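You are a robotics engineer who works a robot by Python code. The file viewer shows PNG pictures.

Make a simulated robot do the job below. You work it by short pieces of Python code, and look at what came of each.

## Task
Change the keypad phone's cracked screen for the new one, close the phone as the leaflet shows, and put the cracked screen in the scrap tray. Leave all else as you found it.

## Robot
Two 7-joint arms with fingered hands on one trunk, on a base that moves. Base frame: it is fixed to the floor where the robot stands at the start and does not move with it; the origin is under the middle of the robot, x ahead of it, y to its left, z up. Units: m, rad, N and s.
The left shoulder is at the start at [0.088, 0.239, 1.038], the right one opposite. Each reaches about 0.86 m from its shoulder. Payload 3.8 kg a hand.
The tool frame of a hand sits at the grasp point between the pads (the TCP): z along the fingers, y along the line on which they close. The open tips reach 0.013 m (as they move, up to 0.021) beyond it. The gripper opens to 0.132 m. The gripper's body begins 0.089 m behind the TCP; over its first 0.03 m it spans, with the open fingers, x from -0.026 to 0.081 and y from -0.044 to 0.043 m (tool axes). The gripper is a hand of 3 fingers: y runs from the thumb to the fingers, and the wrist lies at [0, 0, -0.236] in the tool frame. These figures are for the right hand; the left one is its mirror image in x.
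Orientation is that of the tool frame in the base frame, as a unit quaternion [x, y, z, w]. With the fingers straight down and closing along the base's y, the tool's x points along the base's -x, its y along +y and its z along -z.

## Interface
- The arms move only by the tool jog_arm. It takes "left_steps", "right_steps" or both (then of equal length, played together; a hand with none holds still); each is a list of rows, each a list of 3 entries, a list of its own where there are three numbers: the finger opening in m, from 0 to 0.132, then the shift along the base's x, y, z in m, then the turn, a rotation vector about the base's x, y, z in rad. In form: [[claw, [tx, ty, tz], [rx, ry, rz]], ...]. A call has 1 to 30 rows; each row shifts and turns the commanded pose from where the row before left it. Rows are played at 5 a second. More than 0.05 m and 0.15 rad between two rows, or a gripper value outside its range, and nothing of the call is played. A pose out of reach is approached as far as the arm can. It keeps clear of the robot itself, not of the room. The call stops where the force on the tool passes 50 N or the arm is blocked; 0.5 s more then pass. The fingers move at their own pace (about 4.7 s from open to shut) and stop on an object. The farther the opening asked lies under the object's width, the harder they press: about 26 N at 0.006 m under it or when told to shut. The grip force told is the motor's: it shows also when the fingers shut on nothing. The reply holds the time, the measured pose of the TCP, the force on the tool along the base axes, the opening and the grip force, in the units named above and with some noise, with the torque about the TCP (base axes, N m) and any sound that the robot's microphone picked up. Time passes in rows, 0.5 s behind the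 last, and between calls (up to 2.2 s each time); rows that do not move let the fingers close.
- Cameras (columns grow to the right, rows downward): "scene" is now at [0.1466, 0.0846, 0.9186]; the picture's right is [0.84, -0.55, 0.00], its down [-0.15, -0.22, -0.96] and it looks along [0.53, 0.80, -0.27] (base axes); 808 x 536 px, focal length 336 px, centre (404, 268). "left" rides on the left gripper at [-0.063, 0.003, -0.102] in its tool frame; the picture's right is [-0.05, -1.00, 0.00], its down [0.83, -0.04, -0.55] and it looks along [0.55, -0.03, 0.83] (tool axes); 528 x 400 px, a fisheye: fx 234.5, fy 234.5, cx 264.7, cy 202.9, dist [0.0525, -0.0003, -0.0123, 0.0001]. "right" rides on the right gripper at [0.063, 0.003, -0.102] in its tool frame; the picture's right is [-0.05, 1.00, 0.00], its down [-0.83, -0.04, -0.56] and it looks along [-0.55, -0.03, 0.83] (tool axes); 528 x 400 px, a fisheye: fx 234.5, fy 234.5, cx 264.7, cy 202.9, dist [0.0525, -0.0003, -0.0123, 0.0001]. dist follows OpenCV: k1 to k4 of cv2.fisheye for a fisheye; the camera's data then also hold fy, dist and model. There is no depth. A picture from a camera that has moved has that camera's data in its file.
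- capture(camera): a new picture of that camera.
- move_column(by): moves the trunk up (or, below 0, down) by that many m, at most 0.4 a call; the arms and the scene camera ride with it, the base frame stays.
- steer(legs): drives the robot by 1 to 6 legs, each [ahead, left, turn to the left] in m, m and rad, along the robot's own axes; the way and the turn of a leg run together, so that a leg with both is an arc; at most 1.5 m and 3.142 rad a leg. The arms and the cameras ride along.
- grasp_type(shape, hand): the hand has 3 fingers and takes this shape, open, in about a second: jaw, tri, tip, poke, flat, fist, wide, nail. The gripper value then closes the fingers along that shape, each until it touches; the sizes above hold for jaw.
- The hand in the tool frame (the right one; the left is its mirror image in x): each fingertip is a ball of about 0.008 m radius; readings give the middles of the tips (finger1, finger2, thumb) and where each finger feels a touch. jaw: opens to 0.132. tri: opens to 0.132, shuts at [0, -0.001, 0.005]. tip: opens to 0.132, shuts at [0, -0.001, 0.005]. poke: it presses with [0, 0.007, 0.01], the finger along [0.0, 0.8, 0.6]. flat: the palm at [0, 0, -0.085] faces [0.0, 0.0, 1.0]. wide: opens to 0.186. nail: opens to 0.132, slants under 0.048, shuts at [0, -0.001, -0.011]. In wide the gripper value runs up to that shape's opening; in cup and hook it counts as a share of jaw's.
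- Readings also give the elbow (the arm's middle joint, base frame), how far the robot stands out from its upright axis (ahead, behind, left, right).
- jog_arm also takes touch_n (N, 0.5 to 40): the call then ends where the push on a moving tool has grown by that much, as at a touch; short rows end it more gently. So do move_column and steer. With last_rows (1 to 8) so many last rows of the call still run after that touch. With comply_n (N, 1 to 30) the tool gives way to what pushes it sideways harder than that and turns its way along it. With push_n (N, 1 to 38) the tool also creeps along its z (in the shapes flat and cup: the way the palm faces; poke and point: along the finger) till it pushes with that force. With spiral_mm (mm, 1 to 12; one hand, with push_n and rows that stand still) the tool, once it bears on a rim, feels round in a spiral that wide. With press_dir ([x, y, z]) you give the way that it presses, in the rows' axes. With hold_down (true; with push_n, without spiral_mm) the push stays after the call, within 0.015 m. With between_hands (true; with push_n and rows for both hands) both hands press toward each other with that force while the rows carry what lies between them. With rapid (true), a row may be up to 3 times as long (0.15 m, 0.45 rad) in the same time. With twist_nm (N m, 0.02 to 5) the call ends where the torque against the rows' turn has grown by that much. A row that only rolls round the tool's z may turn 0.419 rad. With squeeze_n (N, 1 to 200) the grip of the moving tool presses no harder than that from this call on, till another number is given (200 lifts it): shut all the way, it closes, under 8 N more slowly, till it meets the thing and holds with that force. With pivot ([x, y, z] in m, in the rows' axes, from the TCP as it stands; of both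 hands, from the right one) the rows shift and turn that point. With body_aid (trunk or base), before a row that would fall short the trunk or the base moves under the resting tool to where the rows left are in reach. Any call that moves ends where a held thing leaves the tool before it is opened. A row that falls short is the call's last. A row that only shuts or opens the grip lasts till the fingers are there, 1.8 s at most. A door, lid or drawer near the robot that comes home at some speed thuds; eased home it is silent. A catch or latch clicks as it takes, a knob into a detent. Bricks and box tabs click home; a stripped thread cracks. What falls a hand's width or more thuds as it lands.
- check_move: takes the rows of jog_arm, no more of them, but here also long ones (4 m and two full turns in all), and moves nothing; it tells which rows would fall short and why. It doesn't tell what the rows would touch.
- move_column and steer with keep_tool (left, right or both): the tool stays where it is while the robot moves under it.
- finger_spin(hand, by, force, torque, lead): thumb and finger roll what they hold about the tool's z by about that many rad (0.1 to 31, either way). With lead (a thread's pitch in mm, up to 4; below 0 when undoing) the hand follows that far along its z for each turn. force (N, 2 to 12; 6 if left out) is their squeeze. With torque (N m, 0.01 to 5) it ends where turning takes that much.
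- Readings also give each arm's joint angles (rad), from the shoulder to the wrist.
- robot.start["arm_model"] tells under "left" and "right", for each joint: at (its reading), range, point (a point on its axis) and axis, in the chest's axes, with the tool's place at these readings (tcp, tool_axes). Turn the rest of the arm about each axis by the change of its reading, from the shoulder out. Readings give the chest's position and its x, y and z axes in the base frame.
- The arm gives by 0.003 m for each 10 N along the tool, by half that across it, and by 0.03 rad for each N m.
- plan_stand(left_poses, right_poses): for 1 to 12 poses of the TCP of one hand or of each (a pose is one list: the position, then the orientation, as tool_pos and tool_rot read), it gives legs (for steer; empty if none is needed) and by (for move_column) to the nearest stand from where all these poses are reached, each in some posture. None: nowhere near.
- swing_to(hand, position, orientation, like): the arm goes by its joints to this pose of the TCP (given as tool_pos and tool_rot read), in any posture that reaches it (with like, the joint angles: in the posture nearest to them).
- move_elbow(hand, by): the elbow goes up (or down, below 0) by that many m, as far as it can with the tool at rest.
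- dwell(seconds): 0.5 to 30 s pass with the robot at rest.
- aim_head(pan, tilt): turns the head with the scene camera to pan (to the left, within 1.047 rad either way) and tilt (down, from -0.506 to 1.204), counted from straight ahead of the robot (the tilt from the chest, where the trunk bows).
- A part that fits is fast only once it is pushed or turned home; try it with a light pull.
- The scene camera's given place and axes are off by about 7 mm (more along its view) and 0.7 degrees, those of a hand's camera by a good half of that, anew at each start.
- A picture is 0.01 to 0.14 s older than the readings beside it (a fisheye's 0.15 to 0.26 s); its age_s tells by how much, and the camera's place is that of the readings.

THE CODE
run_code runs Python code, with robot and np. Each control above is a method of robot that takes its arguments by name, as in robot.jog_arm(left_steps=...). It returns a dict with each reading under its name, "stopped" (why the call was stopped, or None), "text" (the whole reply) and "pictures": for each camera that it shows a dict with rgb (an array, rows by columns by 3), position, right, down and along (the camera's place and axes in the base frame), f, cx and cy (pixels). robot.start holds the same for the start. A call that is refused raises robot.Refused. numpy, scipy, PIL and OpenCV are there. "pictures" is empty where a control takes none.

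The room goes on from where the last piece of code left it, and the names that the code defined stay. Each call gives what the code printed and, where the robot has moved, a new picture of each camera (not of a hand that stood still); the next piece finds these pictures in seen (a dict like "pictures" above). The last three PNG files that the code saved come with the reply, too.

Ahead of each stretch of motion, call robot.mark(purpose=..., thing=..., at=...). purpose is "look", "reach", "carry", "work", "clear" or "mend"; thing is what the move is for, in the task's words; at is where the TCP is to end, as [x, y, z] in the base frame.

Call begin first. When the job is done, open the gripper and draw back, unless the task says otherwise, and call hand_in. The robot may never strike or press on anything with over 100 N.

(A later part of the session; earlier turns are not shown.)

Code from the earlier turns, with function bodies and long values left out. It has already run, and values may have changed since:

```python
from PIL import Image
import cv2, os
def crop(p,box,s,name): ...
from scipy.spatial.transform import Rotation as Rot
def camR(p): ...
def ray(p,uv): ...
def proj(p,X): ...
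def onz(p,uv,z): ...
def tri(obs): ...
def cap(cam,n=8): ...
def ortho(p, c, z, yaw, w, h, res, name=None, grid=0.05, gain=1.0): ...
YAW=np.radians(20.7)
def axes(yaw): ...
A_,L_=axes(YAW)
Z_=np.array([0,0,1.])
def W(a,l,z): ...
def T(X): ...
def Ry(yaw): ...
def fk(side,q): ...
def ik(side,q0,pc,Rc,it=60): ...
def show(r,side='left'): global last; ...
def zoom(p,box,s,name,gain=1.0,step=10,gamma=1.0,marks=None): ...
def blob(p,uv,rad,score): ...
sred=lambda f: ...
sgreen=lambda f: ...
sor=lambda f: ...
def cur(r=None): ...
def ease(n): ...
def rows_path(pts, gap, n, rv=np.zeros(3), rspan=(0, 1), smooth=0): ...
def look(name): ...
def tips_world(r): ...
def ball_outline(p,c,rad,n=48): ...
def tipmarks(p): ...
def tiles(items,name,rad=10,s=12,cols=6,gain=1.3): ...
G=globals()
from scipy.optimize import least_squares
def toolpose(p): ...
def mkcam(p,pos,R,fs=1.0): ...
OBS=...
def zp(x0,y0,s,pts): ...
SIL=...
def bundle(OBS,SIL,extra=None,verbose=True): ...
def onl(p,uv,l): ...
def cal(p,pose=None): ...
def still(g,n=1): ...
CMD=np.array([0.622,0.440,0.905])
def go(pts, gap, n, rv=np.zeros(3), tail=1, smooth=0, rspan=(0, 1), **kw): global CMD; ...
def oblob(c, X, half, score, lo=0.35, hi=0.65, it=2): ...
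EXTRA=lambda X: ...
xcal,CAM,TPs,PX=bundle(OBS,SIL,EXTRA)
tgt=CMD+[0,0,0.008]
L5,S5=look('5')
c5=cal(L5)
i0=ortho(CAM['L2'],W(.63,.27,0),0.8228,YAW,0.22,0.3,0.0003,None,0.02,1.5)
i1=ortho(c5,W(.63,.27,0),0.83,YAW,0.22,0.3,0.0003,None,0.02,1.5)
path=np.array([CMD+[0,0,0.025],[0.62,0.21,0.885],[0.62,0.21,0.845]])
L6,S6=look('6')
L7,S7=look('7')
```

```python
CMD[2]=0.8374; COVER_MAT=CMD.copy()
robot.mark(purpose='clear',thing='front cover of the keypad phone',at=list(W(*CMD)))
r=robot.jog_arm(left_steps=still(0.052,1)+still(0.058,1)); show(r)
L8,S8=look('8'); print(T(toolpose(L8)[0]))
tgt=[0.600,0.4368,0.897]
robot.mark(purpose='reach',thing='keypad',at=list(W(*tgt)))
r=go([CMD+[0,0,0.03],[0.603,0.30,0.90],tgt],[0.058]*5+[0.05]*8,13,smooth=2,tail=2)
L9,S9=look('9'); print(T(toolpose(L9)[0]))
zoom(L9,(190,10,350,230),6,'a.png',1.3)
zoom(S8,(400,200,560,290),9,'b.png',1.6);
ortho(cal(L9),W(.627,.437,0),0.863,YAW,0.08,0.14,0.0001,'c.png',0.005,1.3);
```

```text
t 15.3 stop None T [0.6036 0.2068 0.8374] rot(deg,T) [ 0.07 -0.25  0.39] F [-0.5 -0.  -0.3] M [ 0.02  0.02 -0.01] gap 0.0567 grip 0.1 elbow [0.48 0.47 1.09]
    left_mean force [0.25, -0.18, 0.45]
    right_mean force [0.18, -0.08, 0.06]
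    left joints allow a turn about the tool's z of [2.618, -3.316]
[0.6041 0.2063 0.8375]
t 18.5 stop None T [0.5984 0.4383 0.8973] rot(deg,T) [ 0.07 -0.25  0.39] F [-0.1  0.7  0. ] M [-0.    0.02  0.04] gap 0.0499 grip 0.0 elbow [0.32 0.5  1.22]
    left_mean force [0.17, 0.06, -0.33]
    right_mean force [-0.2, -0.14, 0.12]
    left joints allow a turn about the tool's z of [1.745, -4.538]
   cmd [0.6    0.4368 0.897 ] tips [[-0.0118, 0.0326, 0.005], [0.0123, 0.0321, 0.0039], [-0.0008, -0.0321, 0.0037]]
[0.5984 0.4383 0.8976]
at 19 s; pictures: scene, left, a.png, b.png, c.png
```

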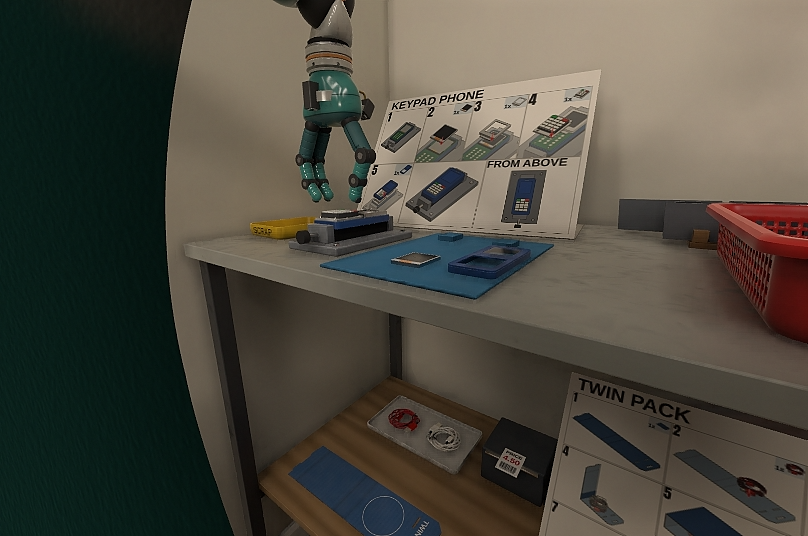

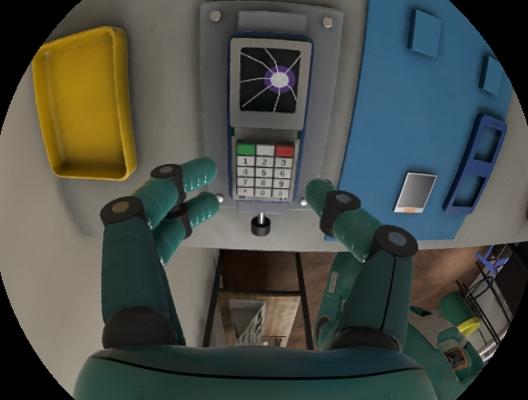

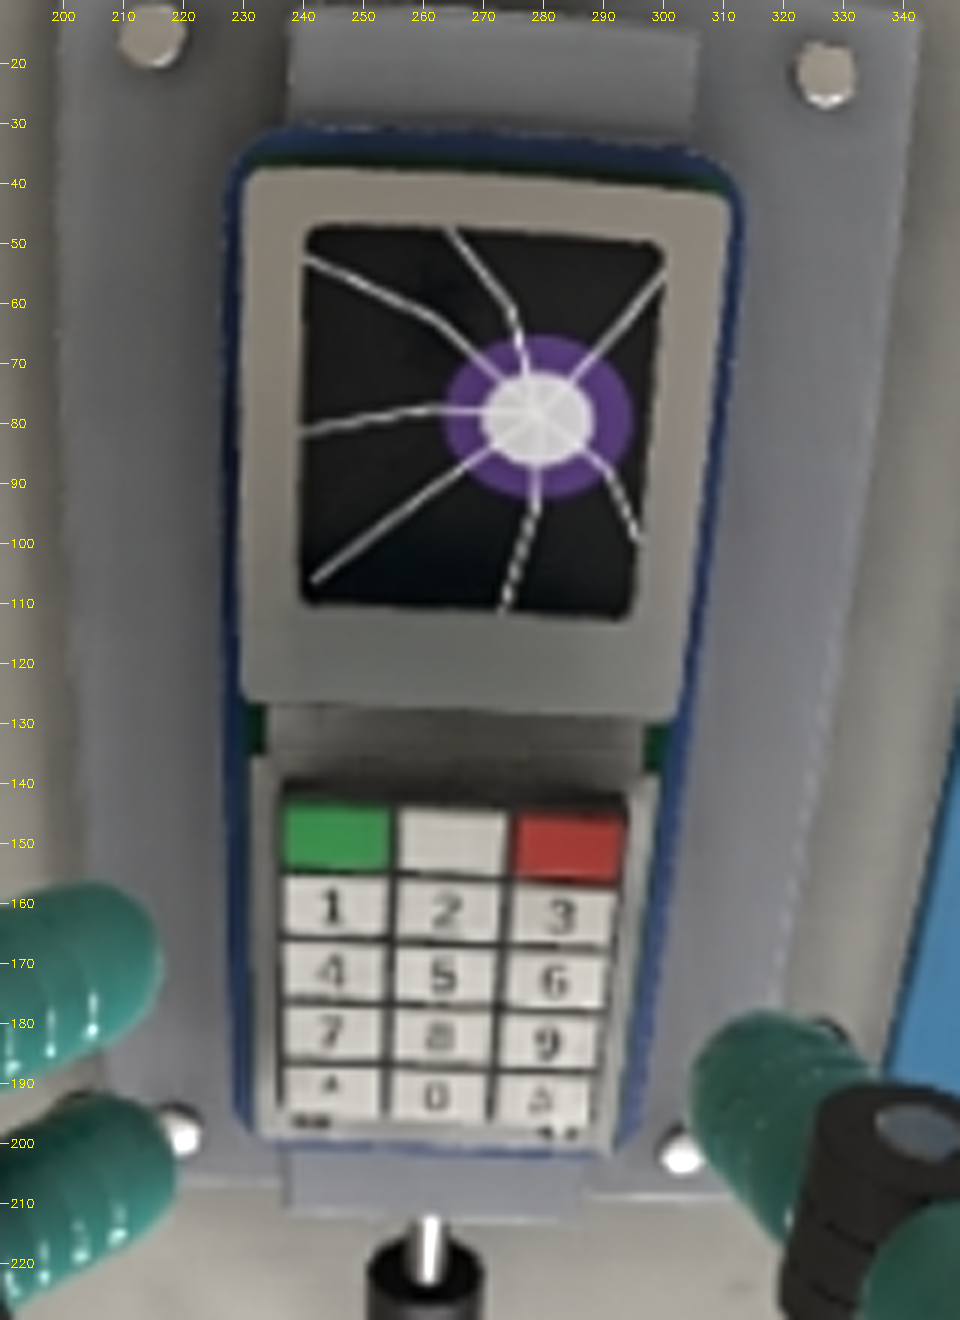

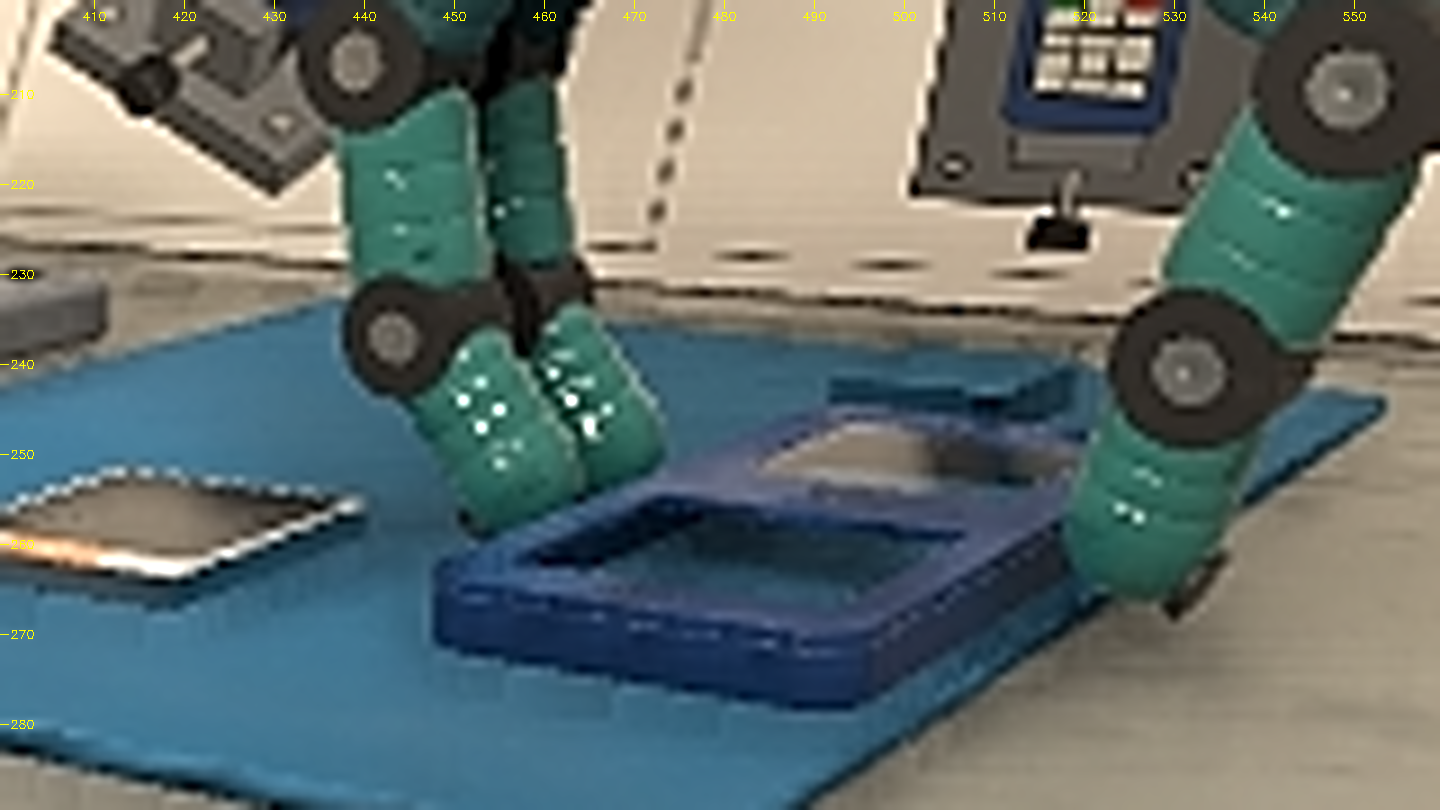

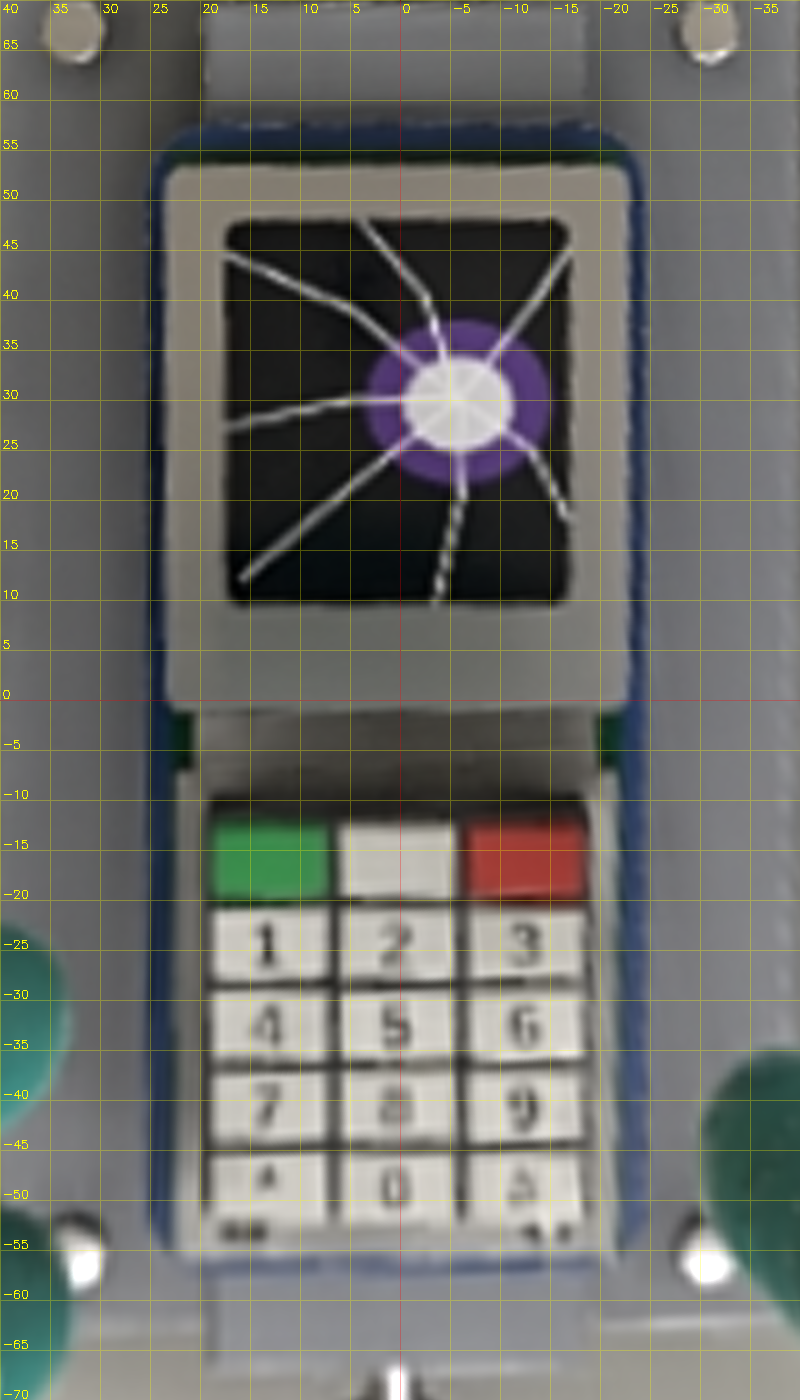

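```python
def patch(c,X,half,res=0.00025):
    n=int(round(half/res)); g=np.arange(-n,n+1)*res; uu,vv=np.meshgrid(g,g)
    P=X-vv[...,None]*A_-uu[...,None]*L_
    q=proj(c,P.reshape(-1,3)).reshape(2*n+1,2*n+1,2).astype(np.float32)
    ok=(q[...,0].min()>1)&(q[...,1].min()>1)&(q[...,0].max()<526)&(np.hypot(q[...,0]-264.7,q[...,1]-202.9).max()<270)
    return cv2.remap(c['f32'].astype(np.float32),q[...,0],q[...,1],cv2.INTER_CUBIC),ok
def match(cr,Xr,c,X,half,search=0.003,res=0.00025):
    t,ok1=patch(cr,Xr,half,res); im,_=patch(c,X,half+search,res); _,ok2=patch(c,X,half,res)
    f=lambda z:cv2.GaussianBlur(np.sqrt(np.clip(z,0,None)),(0,0),1.5)
    m=cv2.matchTemplate(f(im),f(t),cv2.TM_CCOEFF_NORMED); n=m.shape[0]//2
    y,x=np.unravel_index(m.argmax(),m.shape)
    if not(ok1 and ok2) or min(x,y)==0 or max(x,y)==2*n: return None,0
    dx=.5*(m[y,x-1]-m[y,x+1])/(m[y,x-1]-2*m[y,x]+m[y,x+1]); dy=.5*(m[y-1,x]-m[y+1,x])/(m[y-1,x]-2*m[y,x]+m[y+1,x])
    return X-(y+dy-n)*res*A_-(x+dx-n)*res*L_, float(m[y,x])
HALF={'red':.005,'green':.005,'spot':.009,'scrBL':.0045,'scrBR':.0045,'scrFL':.0045,'scrFR':.0045,'matFL':.006}
for v,ks in [('L4',['red','green','spot','scrBL','scrBR','scrFL','scrFR','matFL']),('L5',['spot','scrBL','scrBR','matFL']),('L9',['red','green','spot','scrBL','scrBR','matFL']),('L3',['matFL'])]:
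    c=cal(G[v])
    for k in ks:
        if k in('red','green'): uv=oblob(c,PX[k],(.007,.009),sred if k=='red' else sgreen); sc_=1
        else:
            X,sc_=match(CAM['L2' if k=='matFL' else 'L3'],PX[k],c,PX[k],HALF[k])
            if X is None: print('no',v,k); continue
            uv=proj(c,X)[0]
        OBS[k]=[o for o in OBS[k] if o[0]!=v]+[(v,uv)]; print(v,k,uv,round(sc_,2))
xcal,CAM,TPs,PX=bundle(OBS,SIL,EXTRA)
def side(c,l,a0,a1,z0,z1,res=0.0001,gain=1.6,name=None):
    aa,zz=np.meshgrid(np.arange(a0,a1,res),np.arange(z1,z0,-res))
    P=aa[...,None]*A_+l*L_+zz[...,None]*Z_
    q=proj(c,P.reshape(-1,3)).reshape(*aa.shape,2).astype(np.float32)
    im=np.ascontiguousarray(np.clip(cv2.remap(c['f32'].astype(np.float32),q[...,0],q[...,1],cv2.INTER_CUBIC)*gain,0,255).astype(np.uint8))
    for z in np.arange(np.ceil(z0*500)/500,z1,.002):
        y=int((z1-z)/res); cv2.putText(im,'%d'%round(z*1000),(2,y+4),0,.4,(255,255,0))
        for x in range(40,im.shape[1],100): cv2.line(im,(x,y),(x+8,y),(255,255,0))
    for a in np.arange(np.ceil(a0*100)/100,a1,.01):
        x=int((a-a0)/res); cv2.line(im,(x,0),(x,8),(255,0,0)); cv2.putText(im,'%d'%round(a*1000),(x-12,20),0,.4,(255,0,0))
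    if name: Image.fromarray(im).save(name)
    return im
Image.fromarray(np.vstack([side(cal(S7),0.4185,.55,.70,.845,.878,gain=1.3),side(cal(S7),0.414,.55,.70,.845,.878,gain=1.3),side(cal(S7),0.4116,.55,.70,.845,.878,gain=1.3),side(CAM['S1'],0.4116,.55,.70,.845,.878)])).save('a.png')
Image.fromarray(np.hstack([ortho(CAM['L9'],W(.627,.437,0),z,YAW,0.06,0.13,0.0001,None,0.005,1.3) for z in (0.8605,0.8715)])).save('b.png')
```

```text
L4 red [281.7969 215.0539] 1
L4 green [240.5821 213.5009] 1
L4 spot [276.3162 139.4845] 1.0
L4 scrBL [202.7964  53.5439] 0.98
L4 scrBR [332.4766  60.537 ] 0.97
L4 scrFL [214.9647 243.1099] 0.99
L4 scrFR [301.8624 246.2685] 0.99
L4 matFL [322.3912 276.1774] 0.98
L5 spot [277.8369 134.6206] 0.98
L5 scrBL [208.5087  53.9117] 0.92
L5 scrBR [331.1974  61.0597] 0.97
L5 matFL [322.6688 271.4234] 0.99
L9 red [284.2165 150.9434] 1
L9 green [245.4251 149.116 ] 1
L9 spot [279.0172  79.2025] 0.98
L9 scrBL [214.9186  15.2362] 0.96
L9 scrBR [327.1052  21.7997] 0.96
L9 matFL [324.2519 240.6691] 0.97
L3 matFL [323.047  277.0218] 0.98
cost 54.420008971386686 279
[-0.0047 -0.0012 -0.0097  0.0022  0.0011  0.0061 -0.0033  0.0038  0.0008  0.0096 -0.0081  0.0115  0.0019  0.0005 -0.0004  0.    ]
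[0.0005 0.0005 0.0008 0.0024 0.0028 0.0024 0.0014 0.0016 0.0023 0.0033 0.003  0.0032 0.0029 0.0038 0.0002 0.0002]
matFL [0.4978 0.3659 0.8234] [0.0006 0.0005 0.0007] [(-0.2, -0.1), (0.2, 0.1), (-0.6, 1.0), (0.2, 0.3), (-0.2, 0.1), (0.2, -0.1), (0.1, -0.3), (0.1, -0.3), (-0.1, 0.3)]
matFR [0.4976 0.1778 0.8233] [0.0008 0.0009 0.0008] [(-0.0, 0.1), (-0.1, 0.0), (-0.0, -0.5), (0.3, 0.1)]
scrFR [0.554  0.3991 0.8349] [0.0005 0.0004 0.0006] [(-0.5, 0.8), (0.1, -0.0), (0.0, 0.1), (0.1, 0.1), (0.1, -0.1), (0.0, 0.0), (0.3, -0.2)]
scrFL [0.5539 0.4746 0.835 ] [0.0006 0.0004 0.0007] [(0.2, 0.1), (-0.0, 0.0), (-0.1, -0.1), (0.1, -0.0)]
scrBR [0.6999 0.3995 0.8348] [0.0004 0.0004 0.0007] [(-0.1, 0.0), (0.1, 0.1), (-0.1, -0.0), (0.0, 0.0), (0.1, 0.0), (-0.1, -0.1), (0.0, -0.1)]
scrBL [0.6997 0.4753 0.8349] [0.0004 0.0005 0.0007] [(0.1, 0.3), (0.1, -0.3), (0.2, 0.0), (-0.1, -0.0), (0.0, 0.1), (-0.1, -0.1)]
newFL [0.5431 0.3001 0.8295] [0.0006 0.0006 0.0007] [(0.3, -0.0), (-0.2, -0.1), (-0.1, 0.2), (-0.6, -0.2)]
newFR [0.5441 0.2628 0.8295] [0.0006 0.0006 0.0007] [(0.1, -0.1), (-0.1, -0.1), (-0.1, 0.3), (0.1, 0.0), (0.1, 0.1)]
red [0.6145 0.4252 0.872 ] [0.0004 0.0004 0.0007] [(0.1, 0.0), (0.1, -0.2), (0.1, 0.1), (-0.1, -0.1), (-0.1, -0.0), (0.0, 0.0)]
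green [0.6143 0.449  0.8719] [0.0004 0.0003 0.0007] [(-0.1, 0.1), (-0.2, -0.1), (0.1, 0.0), (-0.1, -0.1), (-0.1, 0.0), (0.3, 0.1)]
spot [0.6571 0.4313 0.8655] [0.0004 0.0004 0.0008] [(0.1, -0.1), (-0.0, -0.1), (0.1, -0.1), (-0.1, 0.1), (0.1, 0.0), (-0.1, 0.0)]
orange [0.5464 0.2816 0.8295] [0.0006 0.0006 0.0008] [(-0.0, -0.0), (0.1, 0.0)]
slot [0.68   0.4373 0.8698] [0.0004 0.0004 0.0009] [(0.0, -0.0), (-0.1, -0.0), (0.0, 0.0)]
L0 [0.4567 0.3236 0.9902] [-0.0002  0.0005  0.0003]
L1 [0.5527 0.3673 0.9896] [ 0.0001  0.0001 -0.0001]
L2 [0.6199 0.4383 0.9063] [-0.002  -0.0031  0.002 ]
L3 [0.6281 0.4379 0.8689] [ 0.0002 -0.0001 -0.0004]
L4 [0.6273 0.4372 0.8695] [ 0.0001  0.0003 -0.    ]
L5 [0.6271 0.4385 0.878 ] [ 0.     -0.0001 -0.0005]
L9 [0.5988 0.438  0.8977] [ 0.0003 -0.0003  0.0001]
at 19 s; pictures: a.png, b.png
```

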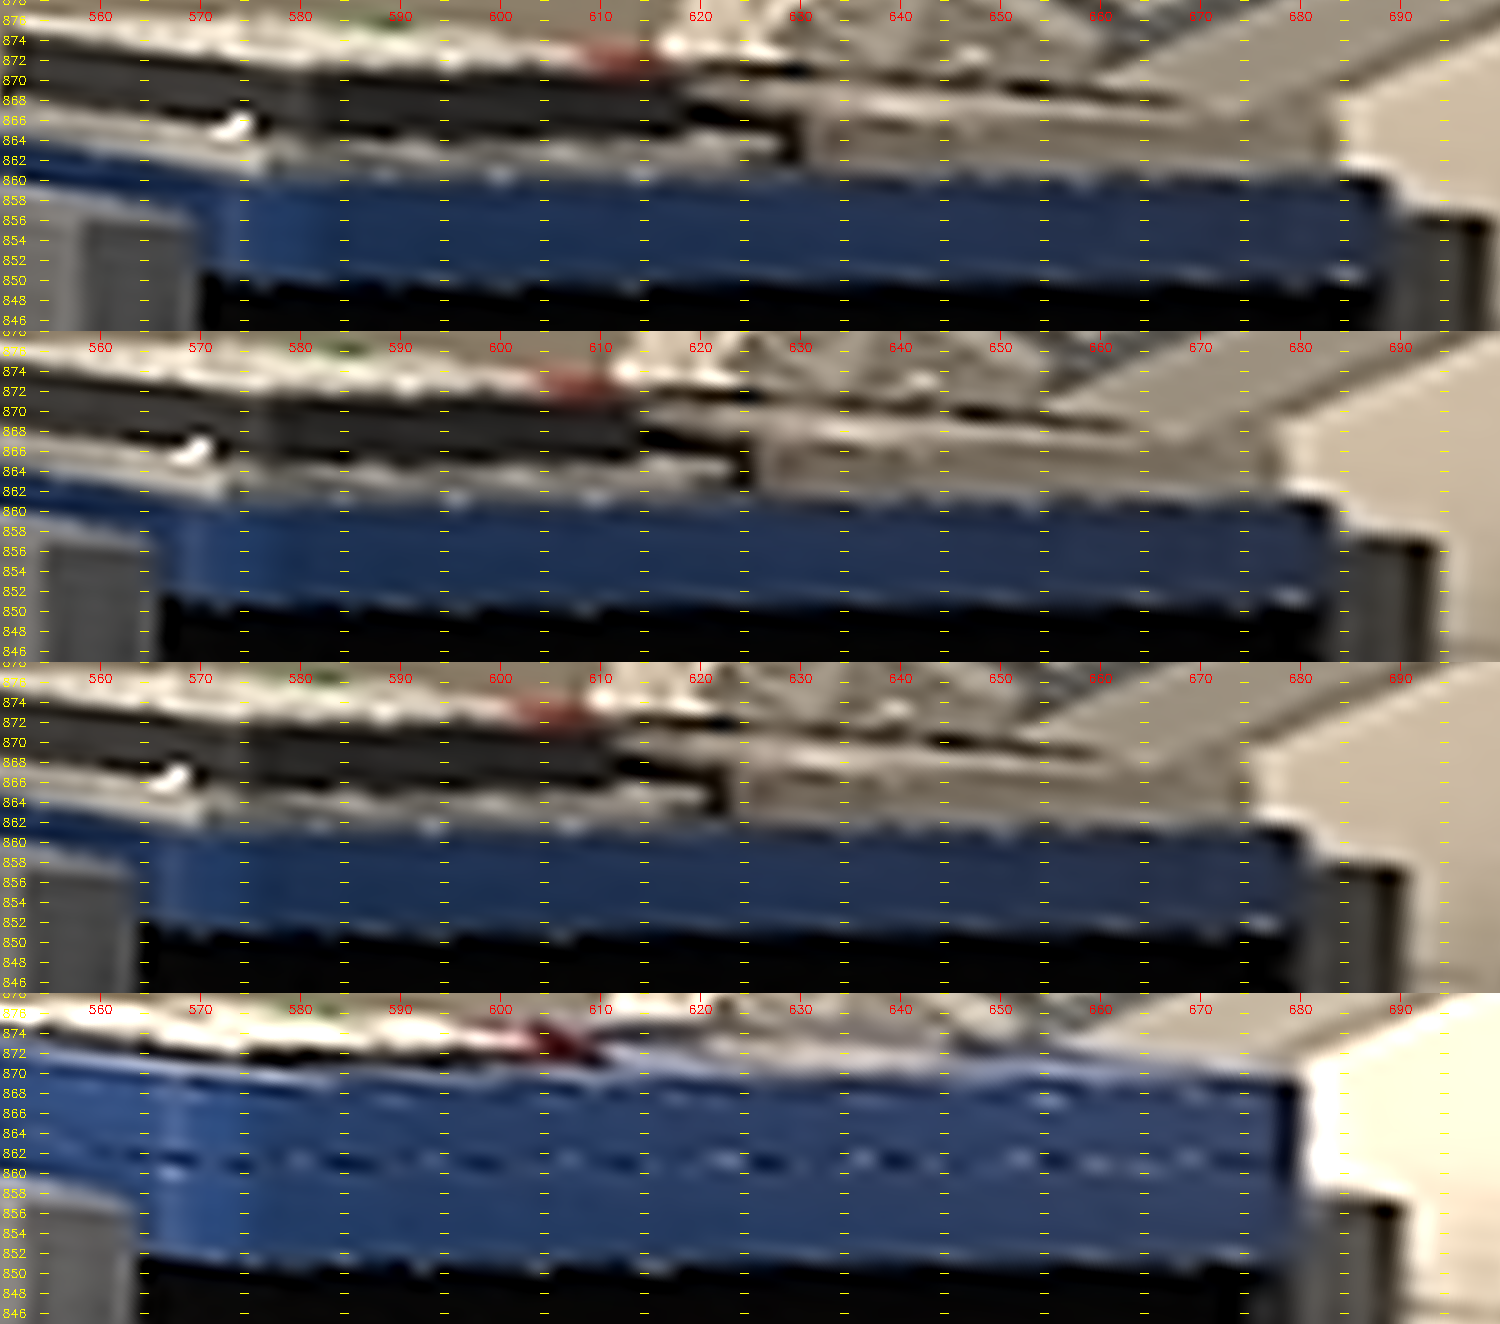

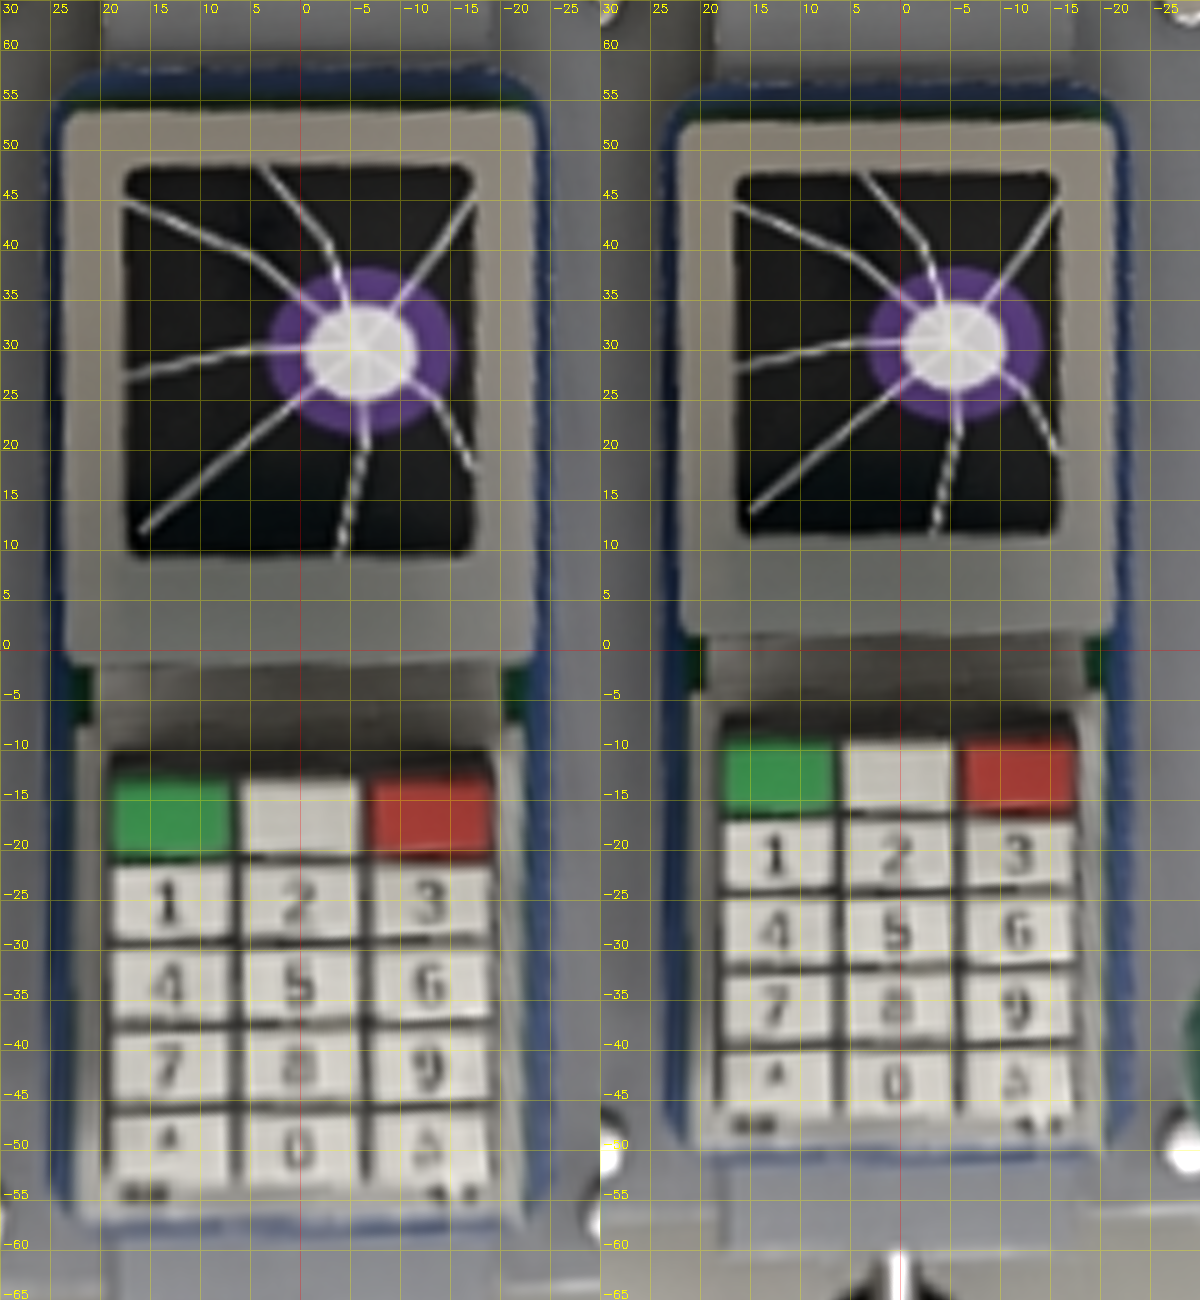

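```python
def locate(p,refs,verbose=True):
    # tool pose from fixed landmarks; refs: list of (ref camera, point, half size)
    p0,R0_=toolpose(p); c=cal(p)
    for it in range(2):
        ob=[]
        for cr,X,hf in refs:
            Xm,sc_=match(cr,X,c,X,hf)
            if Xm is not None and sc_>0.85: ob.append((X,proj(c,Xm)[0],sc_))
        def res(x):
            cc=cal(p,(p0+x[:3],Rot.from_rotvec(x[3:])*R0_))
            return np.concatenate([x[:3]/.0006,x[3:]/.0012]+[(proj(cc,X)[0]-uv)/.2 for X,uv,_ in ob])
        so=least_squares(res,np.zeros(6),x_scale=1e-3,loss='soft_l1'); x=so.x
        c=cal(p,(p0+x[:3],Rot.from_rotvec(x[3:])*R0_))
    if verbose: print('located',T(c['tp'][0]),'rot',np.degrees(T((c['tp'][1]*Ry(YAW).inv()).as_rotvec())).round(2),'corr',T(x[:3]),'n',len(ob),'res',(so.fun[6:]*.2).round(1))
    return c
REF9=[(CAM['L9'],PX[k],HALF[k]) for k in ['scrBL','scrBR','matFL','spot']]
tgt=[0.600,0.4365,0.8752]
robot.mark(purpose='reach',thing='keypad',at=list(W(*tgt)))
r=go(tgt,0.046,4,tail=2)
L10,S10=look('10'); c10=locate(L10,REF9+[(CAM['L9'],(PX['red']+PX['green'])/2-0.015*A_,0.013)])
zoom(L10,(170,10,370,260),5,'a.png',1.3)
zoom(S10,(285,170,420,262),11,'b.png',1.6);
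```

```text
t 19.8 stop None T [0.5998 0.4368 0.8762] rot(deg,T) [ 0.09 -0.13  0.39] F [ 0.5  1.  -0.6] M [ 0.01 -0.01  0.01] gap 0.0466 grip 0.0 elbow [0.33 0.5  1.21]
    left_mean force [-0.01, 0.17, 0.23]
    right_mean force [-0.11, 0.06, -0.3]
    left joints allow a turn about the tool's z of [1.745, -4.538]
   cmd [0.6    0.4365 0.8752] tips [[-0.0117, 0.0311, 0.0047], [0.0117, 0.0312, 0.0044], [0.0009, -0.0314, 0.0045]]
located [0.5993 0.4373 0.8749] rot [ 0.09 -0.16  0.34] corr [-0.0009 -0.0005 -0.0007] n 5 res [-0.   0.1 -0.   0.   0.2 -0.   0.  -0.  -0.  -0. ]
at 20 s; pictures: scene, left, a.png, b.png
```

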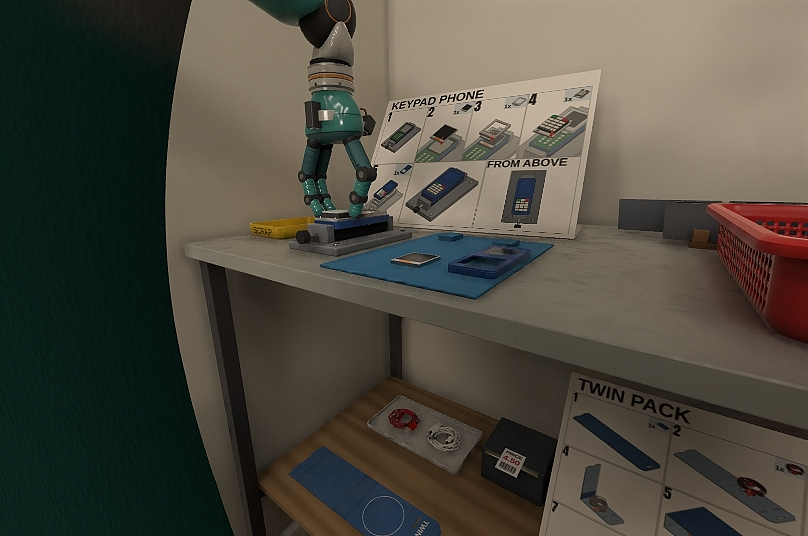

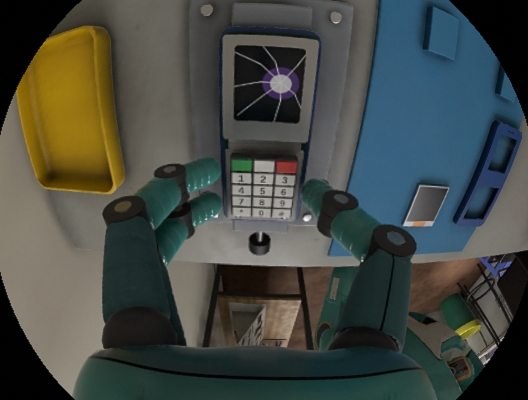

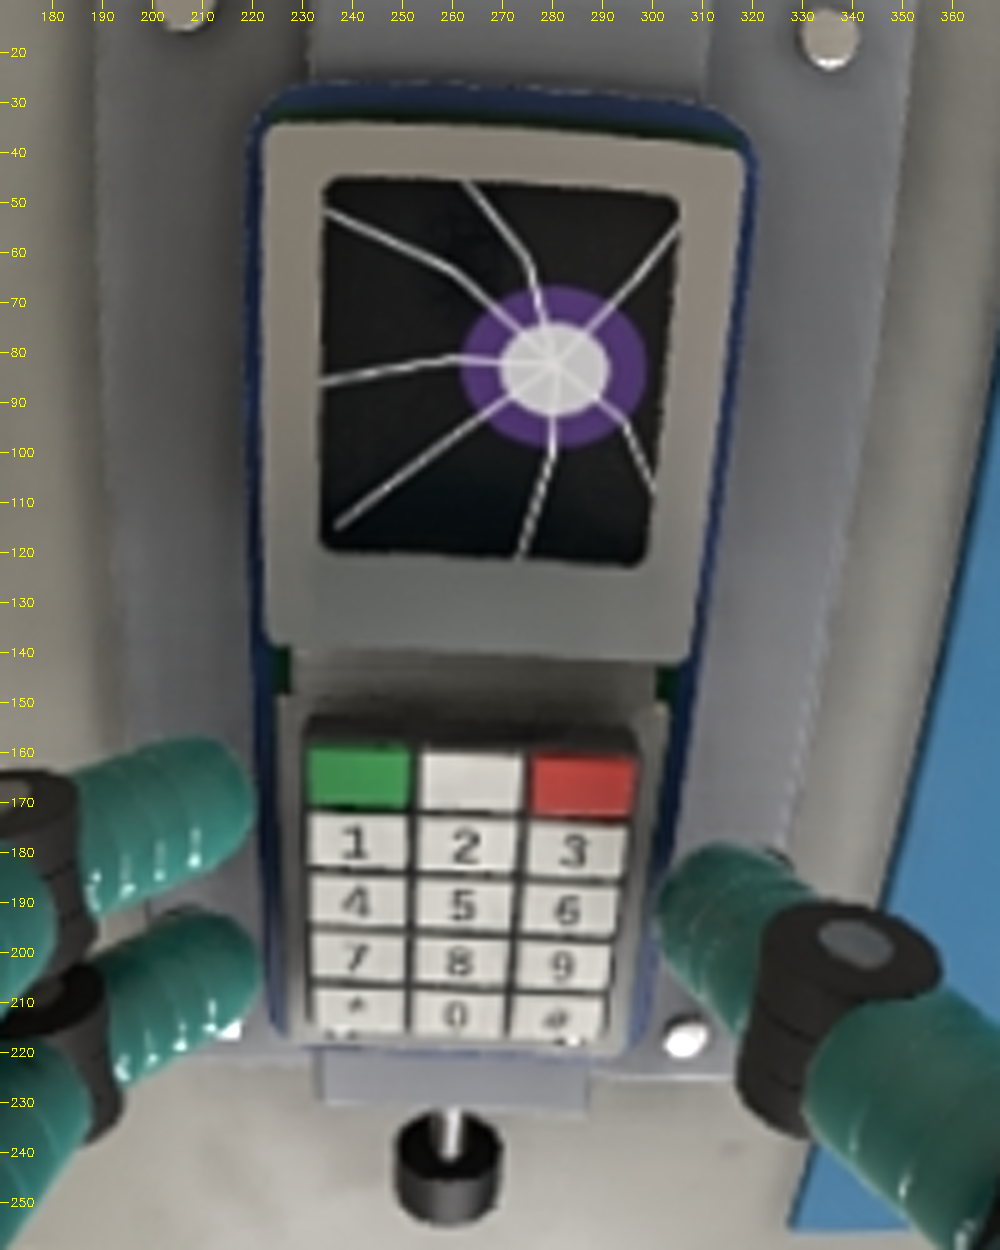

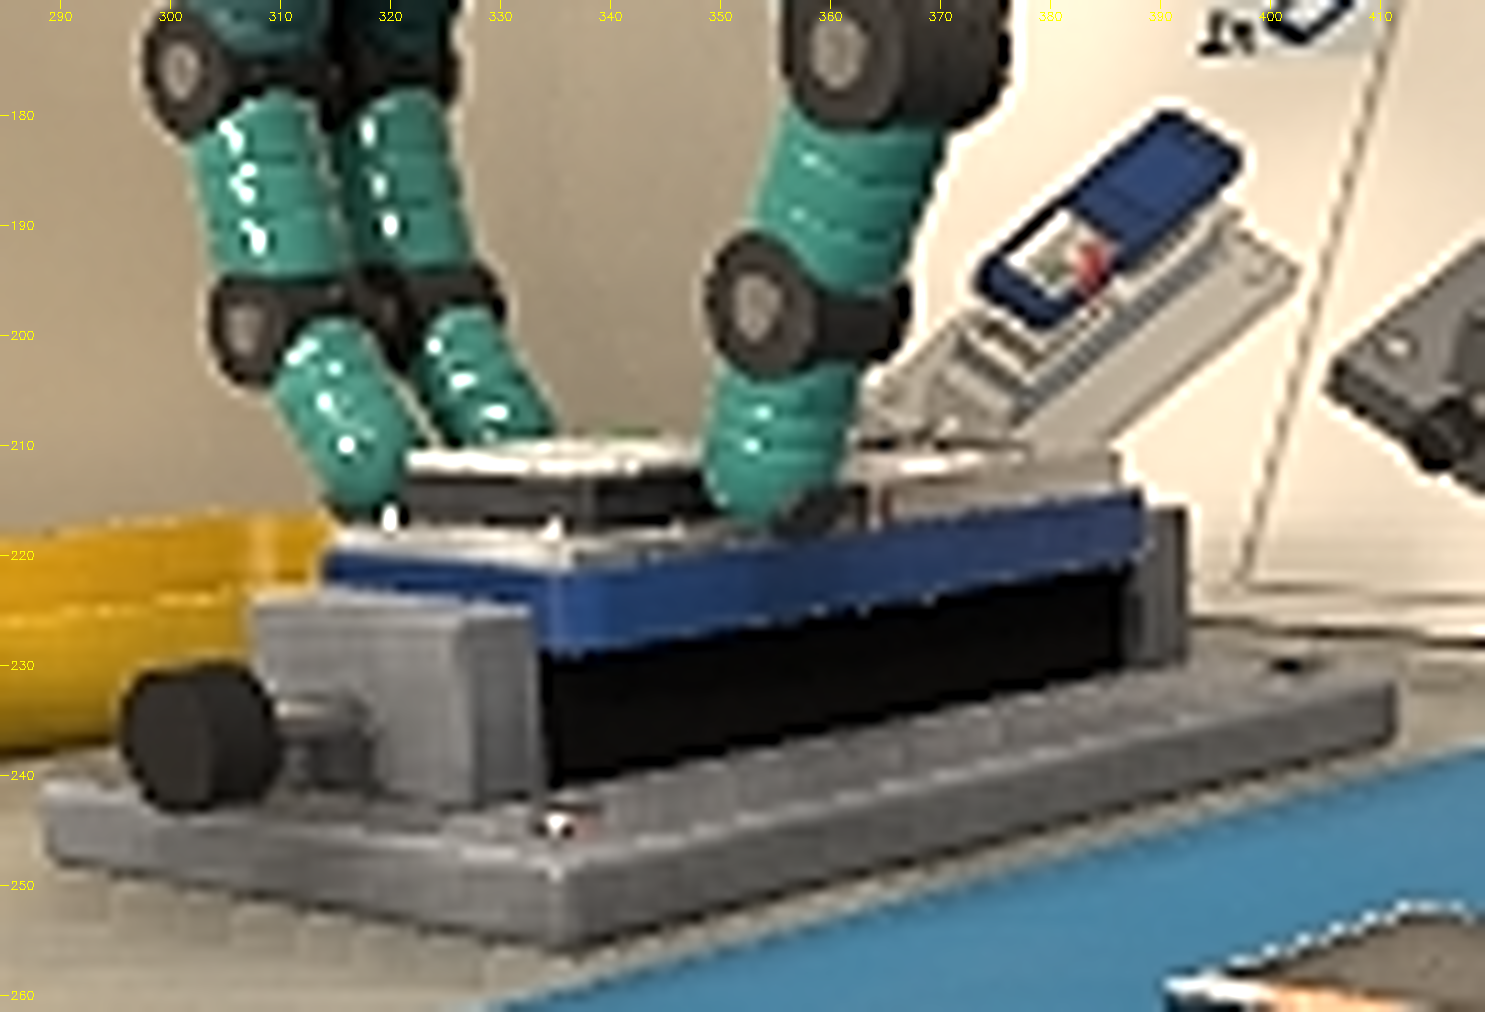

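```python
r=robot.jog_arm(left_steps=still(0.026,3),squeeze_n=12); show(r); print(r['left_fingertips'])
KEY_CMD=CMD.copy()
L11,S11=look('11'); c11=locate(L11,REF9)
zoom(L11,(170,10,370,260),5,'a.png',1.3)
zoom(S11,(285,170,420,262),11,'b.png',1.6);
```

```text
t 21.2 stop None T [0.5999 0.4366 0.8765] rot(deg,T) [ 0.07 -0.25  0.39] F [-0.7 -0.3  0.2] M [-0.02 -0.02  0.03] gap 0.0325 grip 11.8 elbow [0.33 0.5  1.22]
    left_mean force [0.05, 0.05, -0.01]
    left_touch [[-0.0124, 0.0197, 0.0065], [0.0115, 0.0183, 0.0053], [0.0006, -0.0177, 0.0041]]
    right_mean force [-0.03, -0.28, -0.12]
    left joints allow a turn about the tool's z of [1.745, -4.538]
[[-0.0117, 0.0241, 0.0045], [0.0122, 0.0246, 0.0055], [0.0001, -0.0251, 0.004]]
located [0.5994 0.437  0.8751] rot [ 0.09 -0.23  0.38] corr [-0.0009 -0.0007 -0.0007] n 4 res [-0.   0.1 -0.1  0.   0.1 -0.   0.1 -0. ]
at 21 s; pictures: scene, left, a.png, b.png
```

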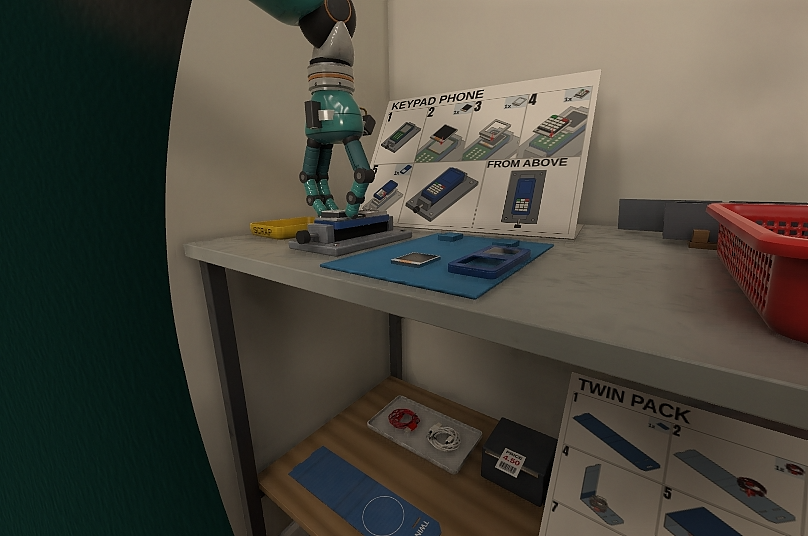

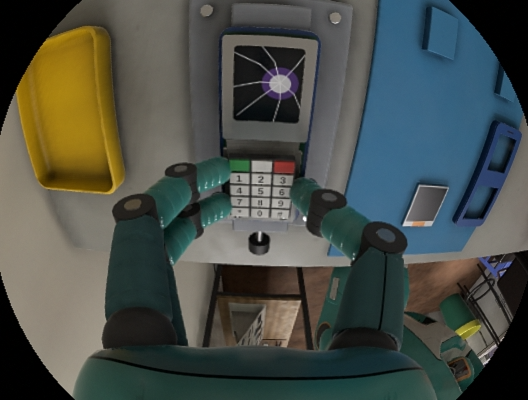

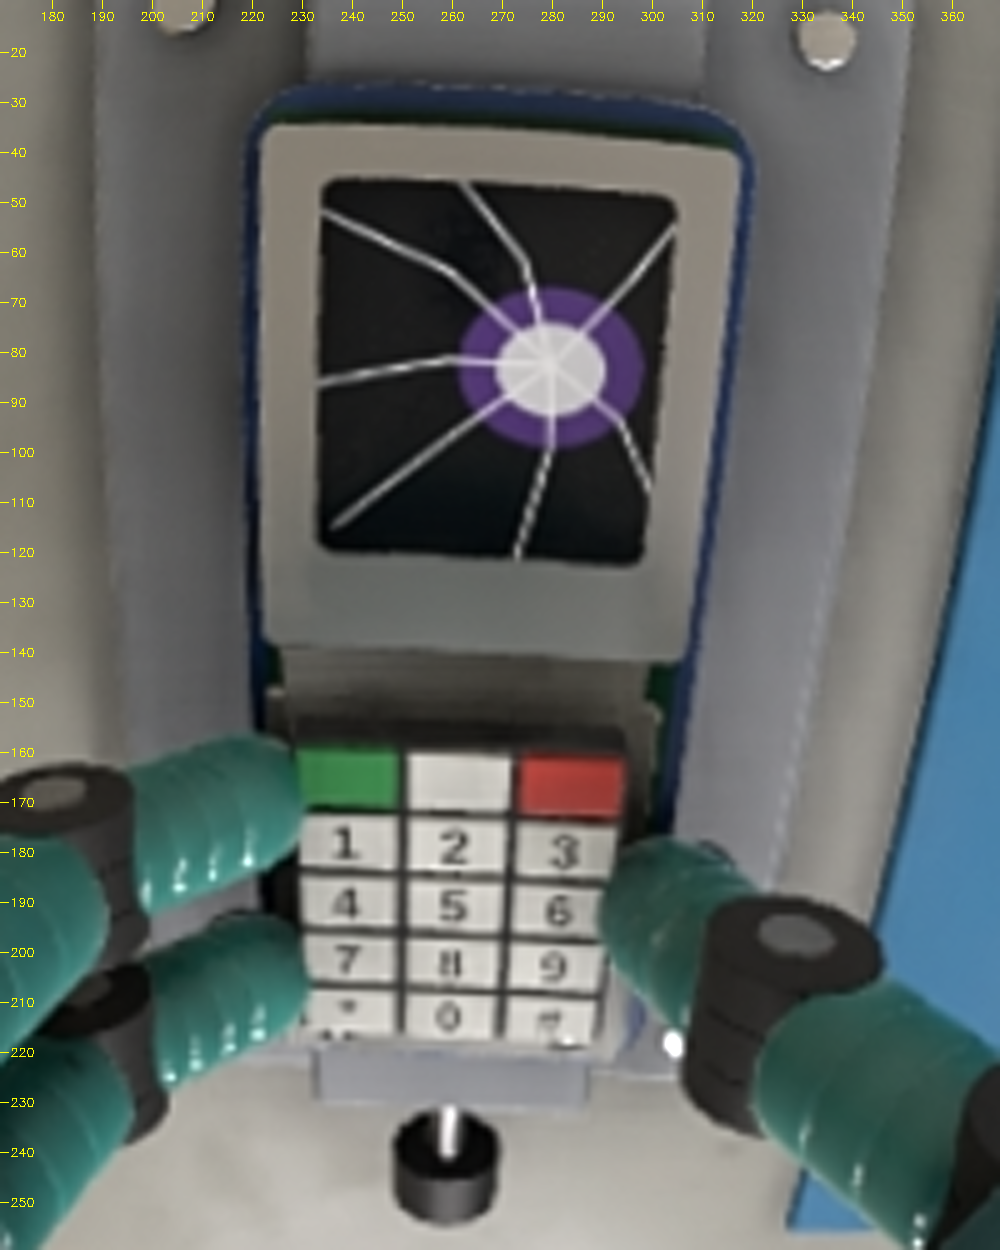

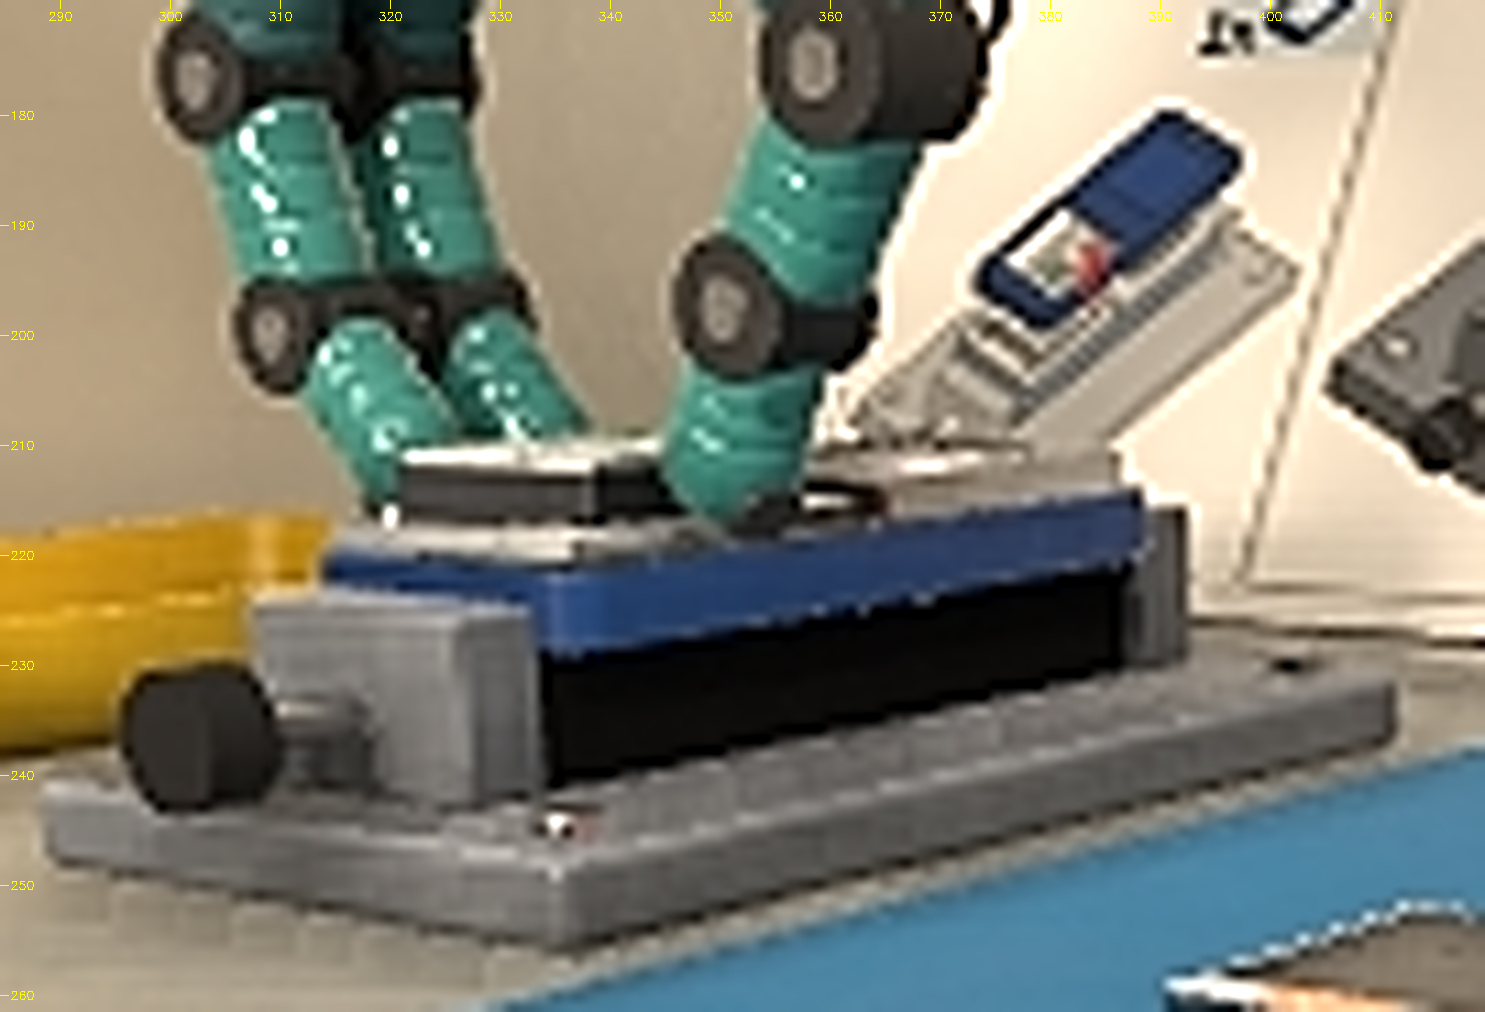

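```python
robot.mark(purpose='carry',thing='keypad',at=list(W(0.713,0.316,0.846)))
r=go(CMD+[0,0,0.009],0.026,5,tail=1)
L12,S12=look('12'); c12=locate(L12,REF9)
zoom(L12,(170,10,370,260),5,'a.png',1.3)
zoom(S12,(285,170,420,262),11,'b.png',1.6);
Image.fromarray(np.hstack([ortho(c,W(.712,.316,0),0.8315,YAW,0.07,0.07,0.0002,None,0.005,1.6) for c in (CAM['L2'],CAM['L9'],CAM['L4'],cal(L6))])).save('c.png')
```

```text
t 22.5 stop None T [0.5993 0.4352 0.8838] rot(deg,T) [ 0.07 -0.25  0.39] F [-0.2  0.7 -0.3] M [-0.    0.02 -0.02] gap 0.0325 grip 12.4 elbow [0.32 0.5  1.22]
    left_touch [[-0.0117, 0.0185, 0.0062], [0.0117, 0.0195, 0.0046], [0.0002, -0.0183, 0.0047]]
    left joints allow a turn about the tool's z of [1.745, -4.538]
   cmd [0.6    0.4365 0.8842] tips [[-0.0117, 0.0241, 0.0045], [0.0119, 0.0251, 0.0049], [0.0001, -0.0251, 0.004]]
located [0.5999 0.436  0.8835] rot [ 0.11 -0.23  0.3 ] corr [ 0.      0.0003 -0.0009] n 4 res [ 0.1  0.1 -0.1 -0.1 -0.   0.  -0.  -0. ]
at 23 s; pictures: scene, left, a.png, b.png, c.png
```

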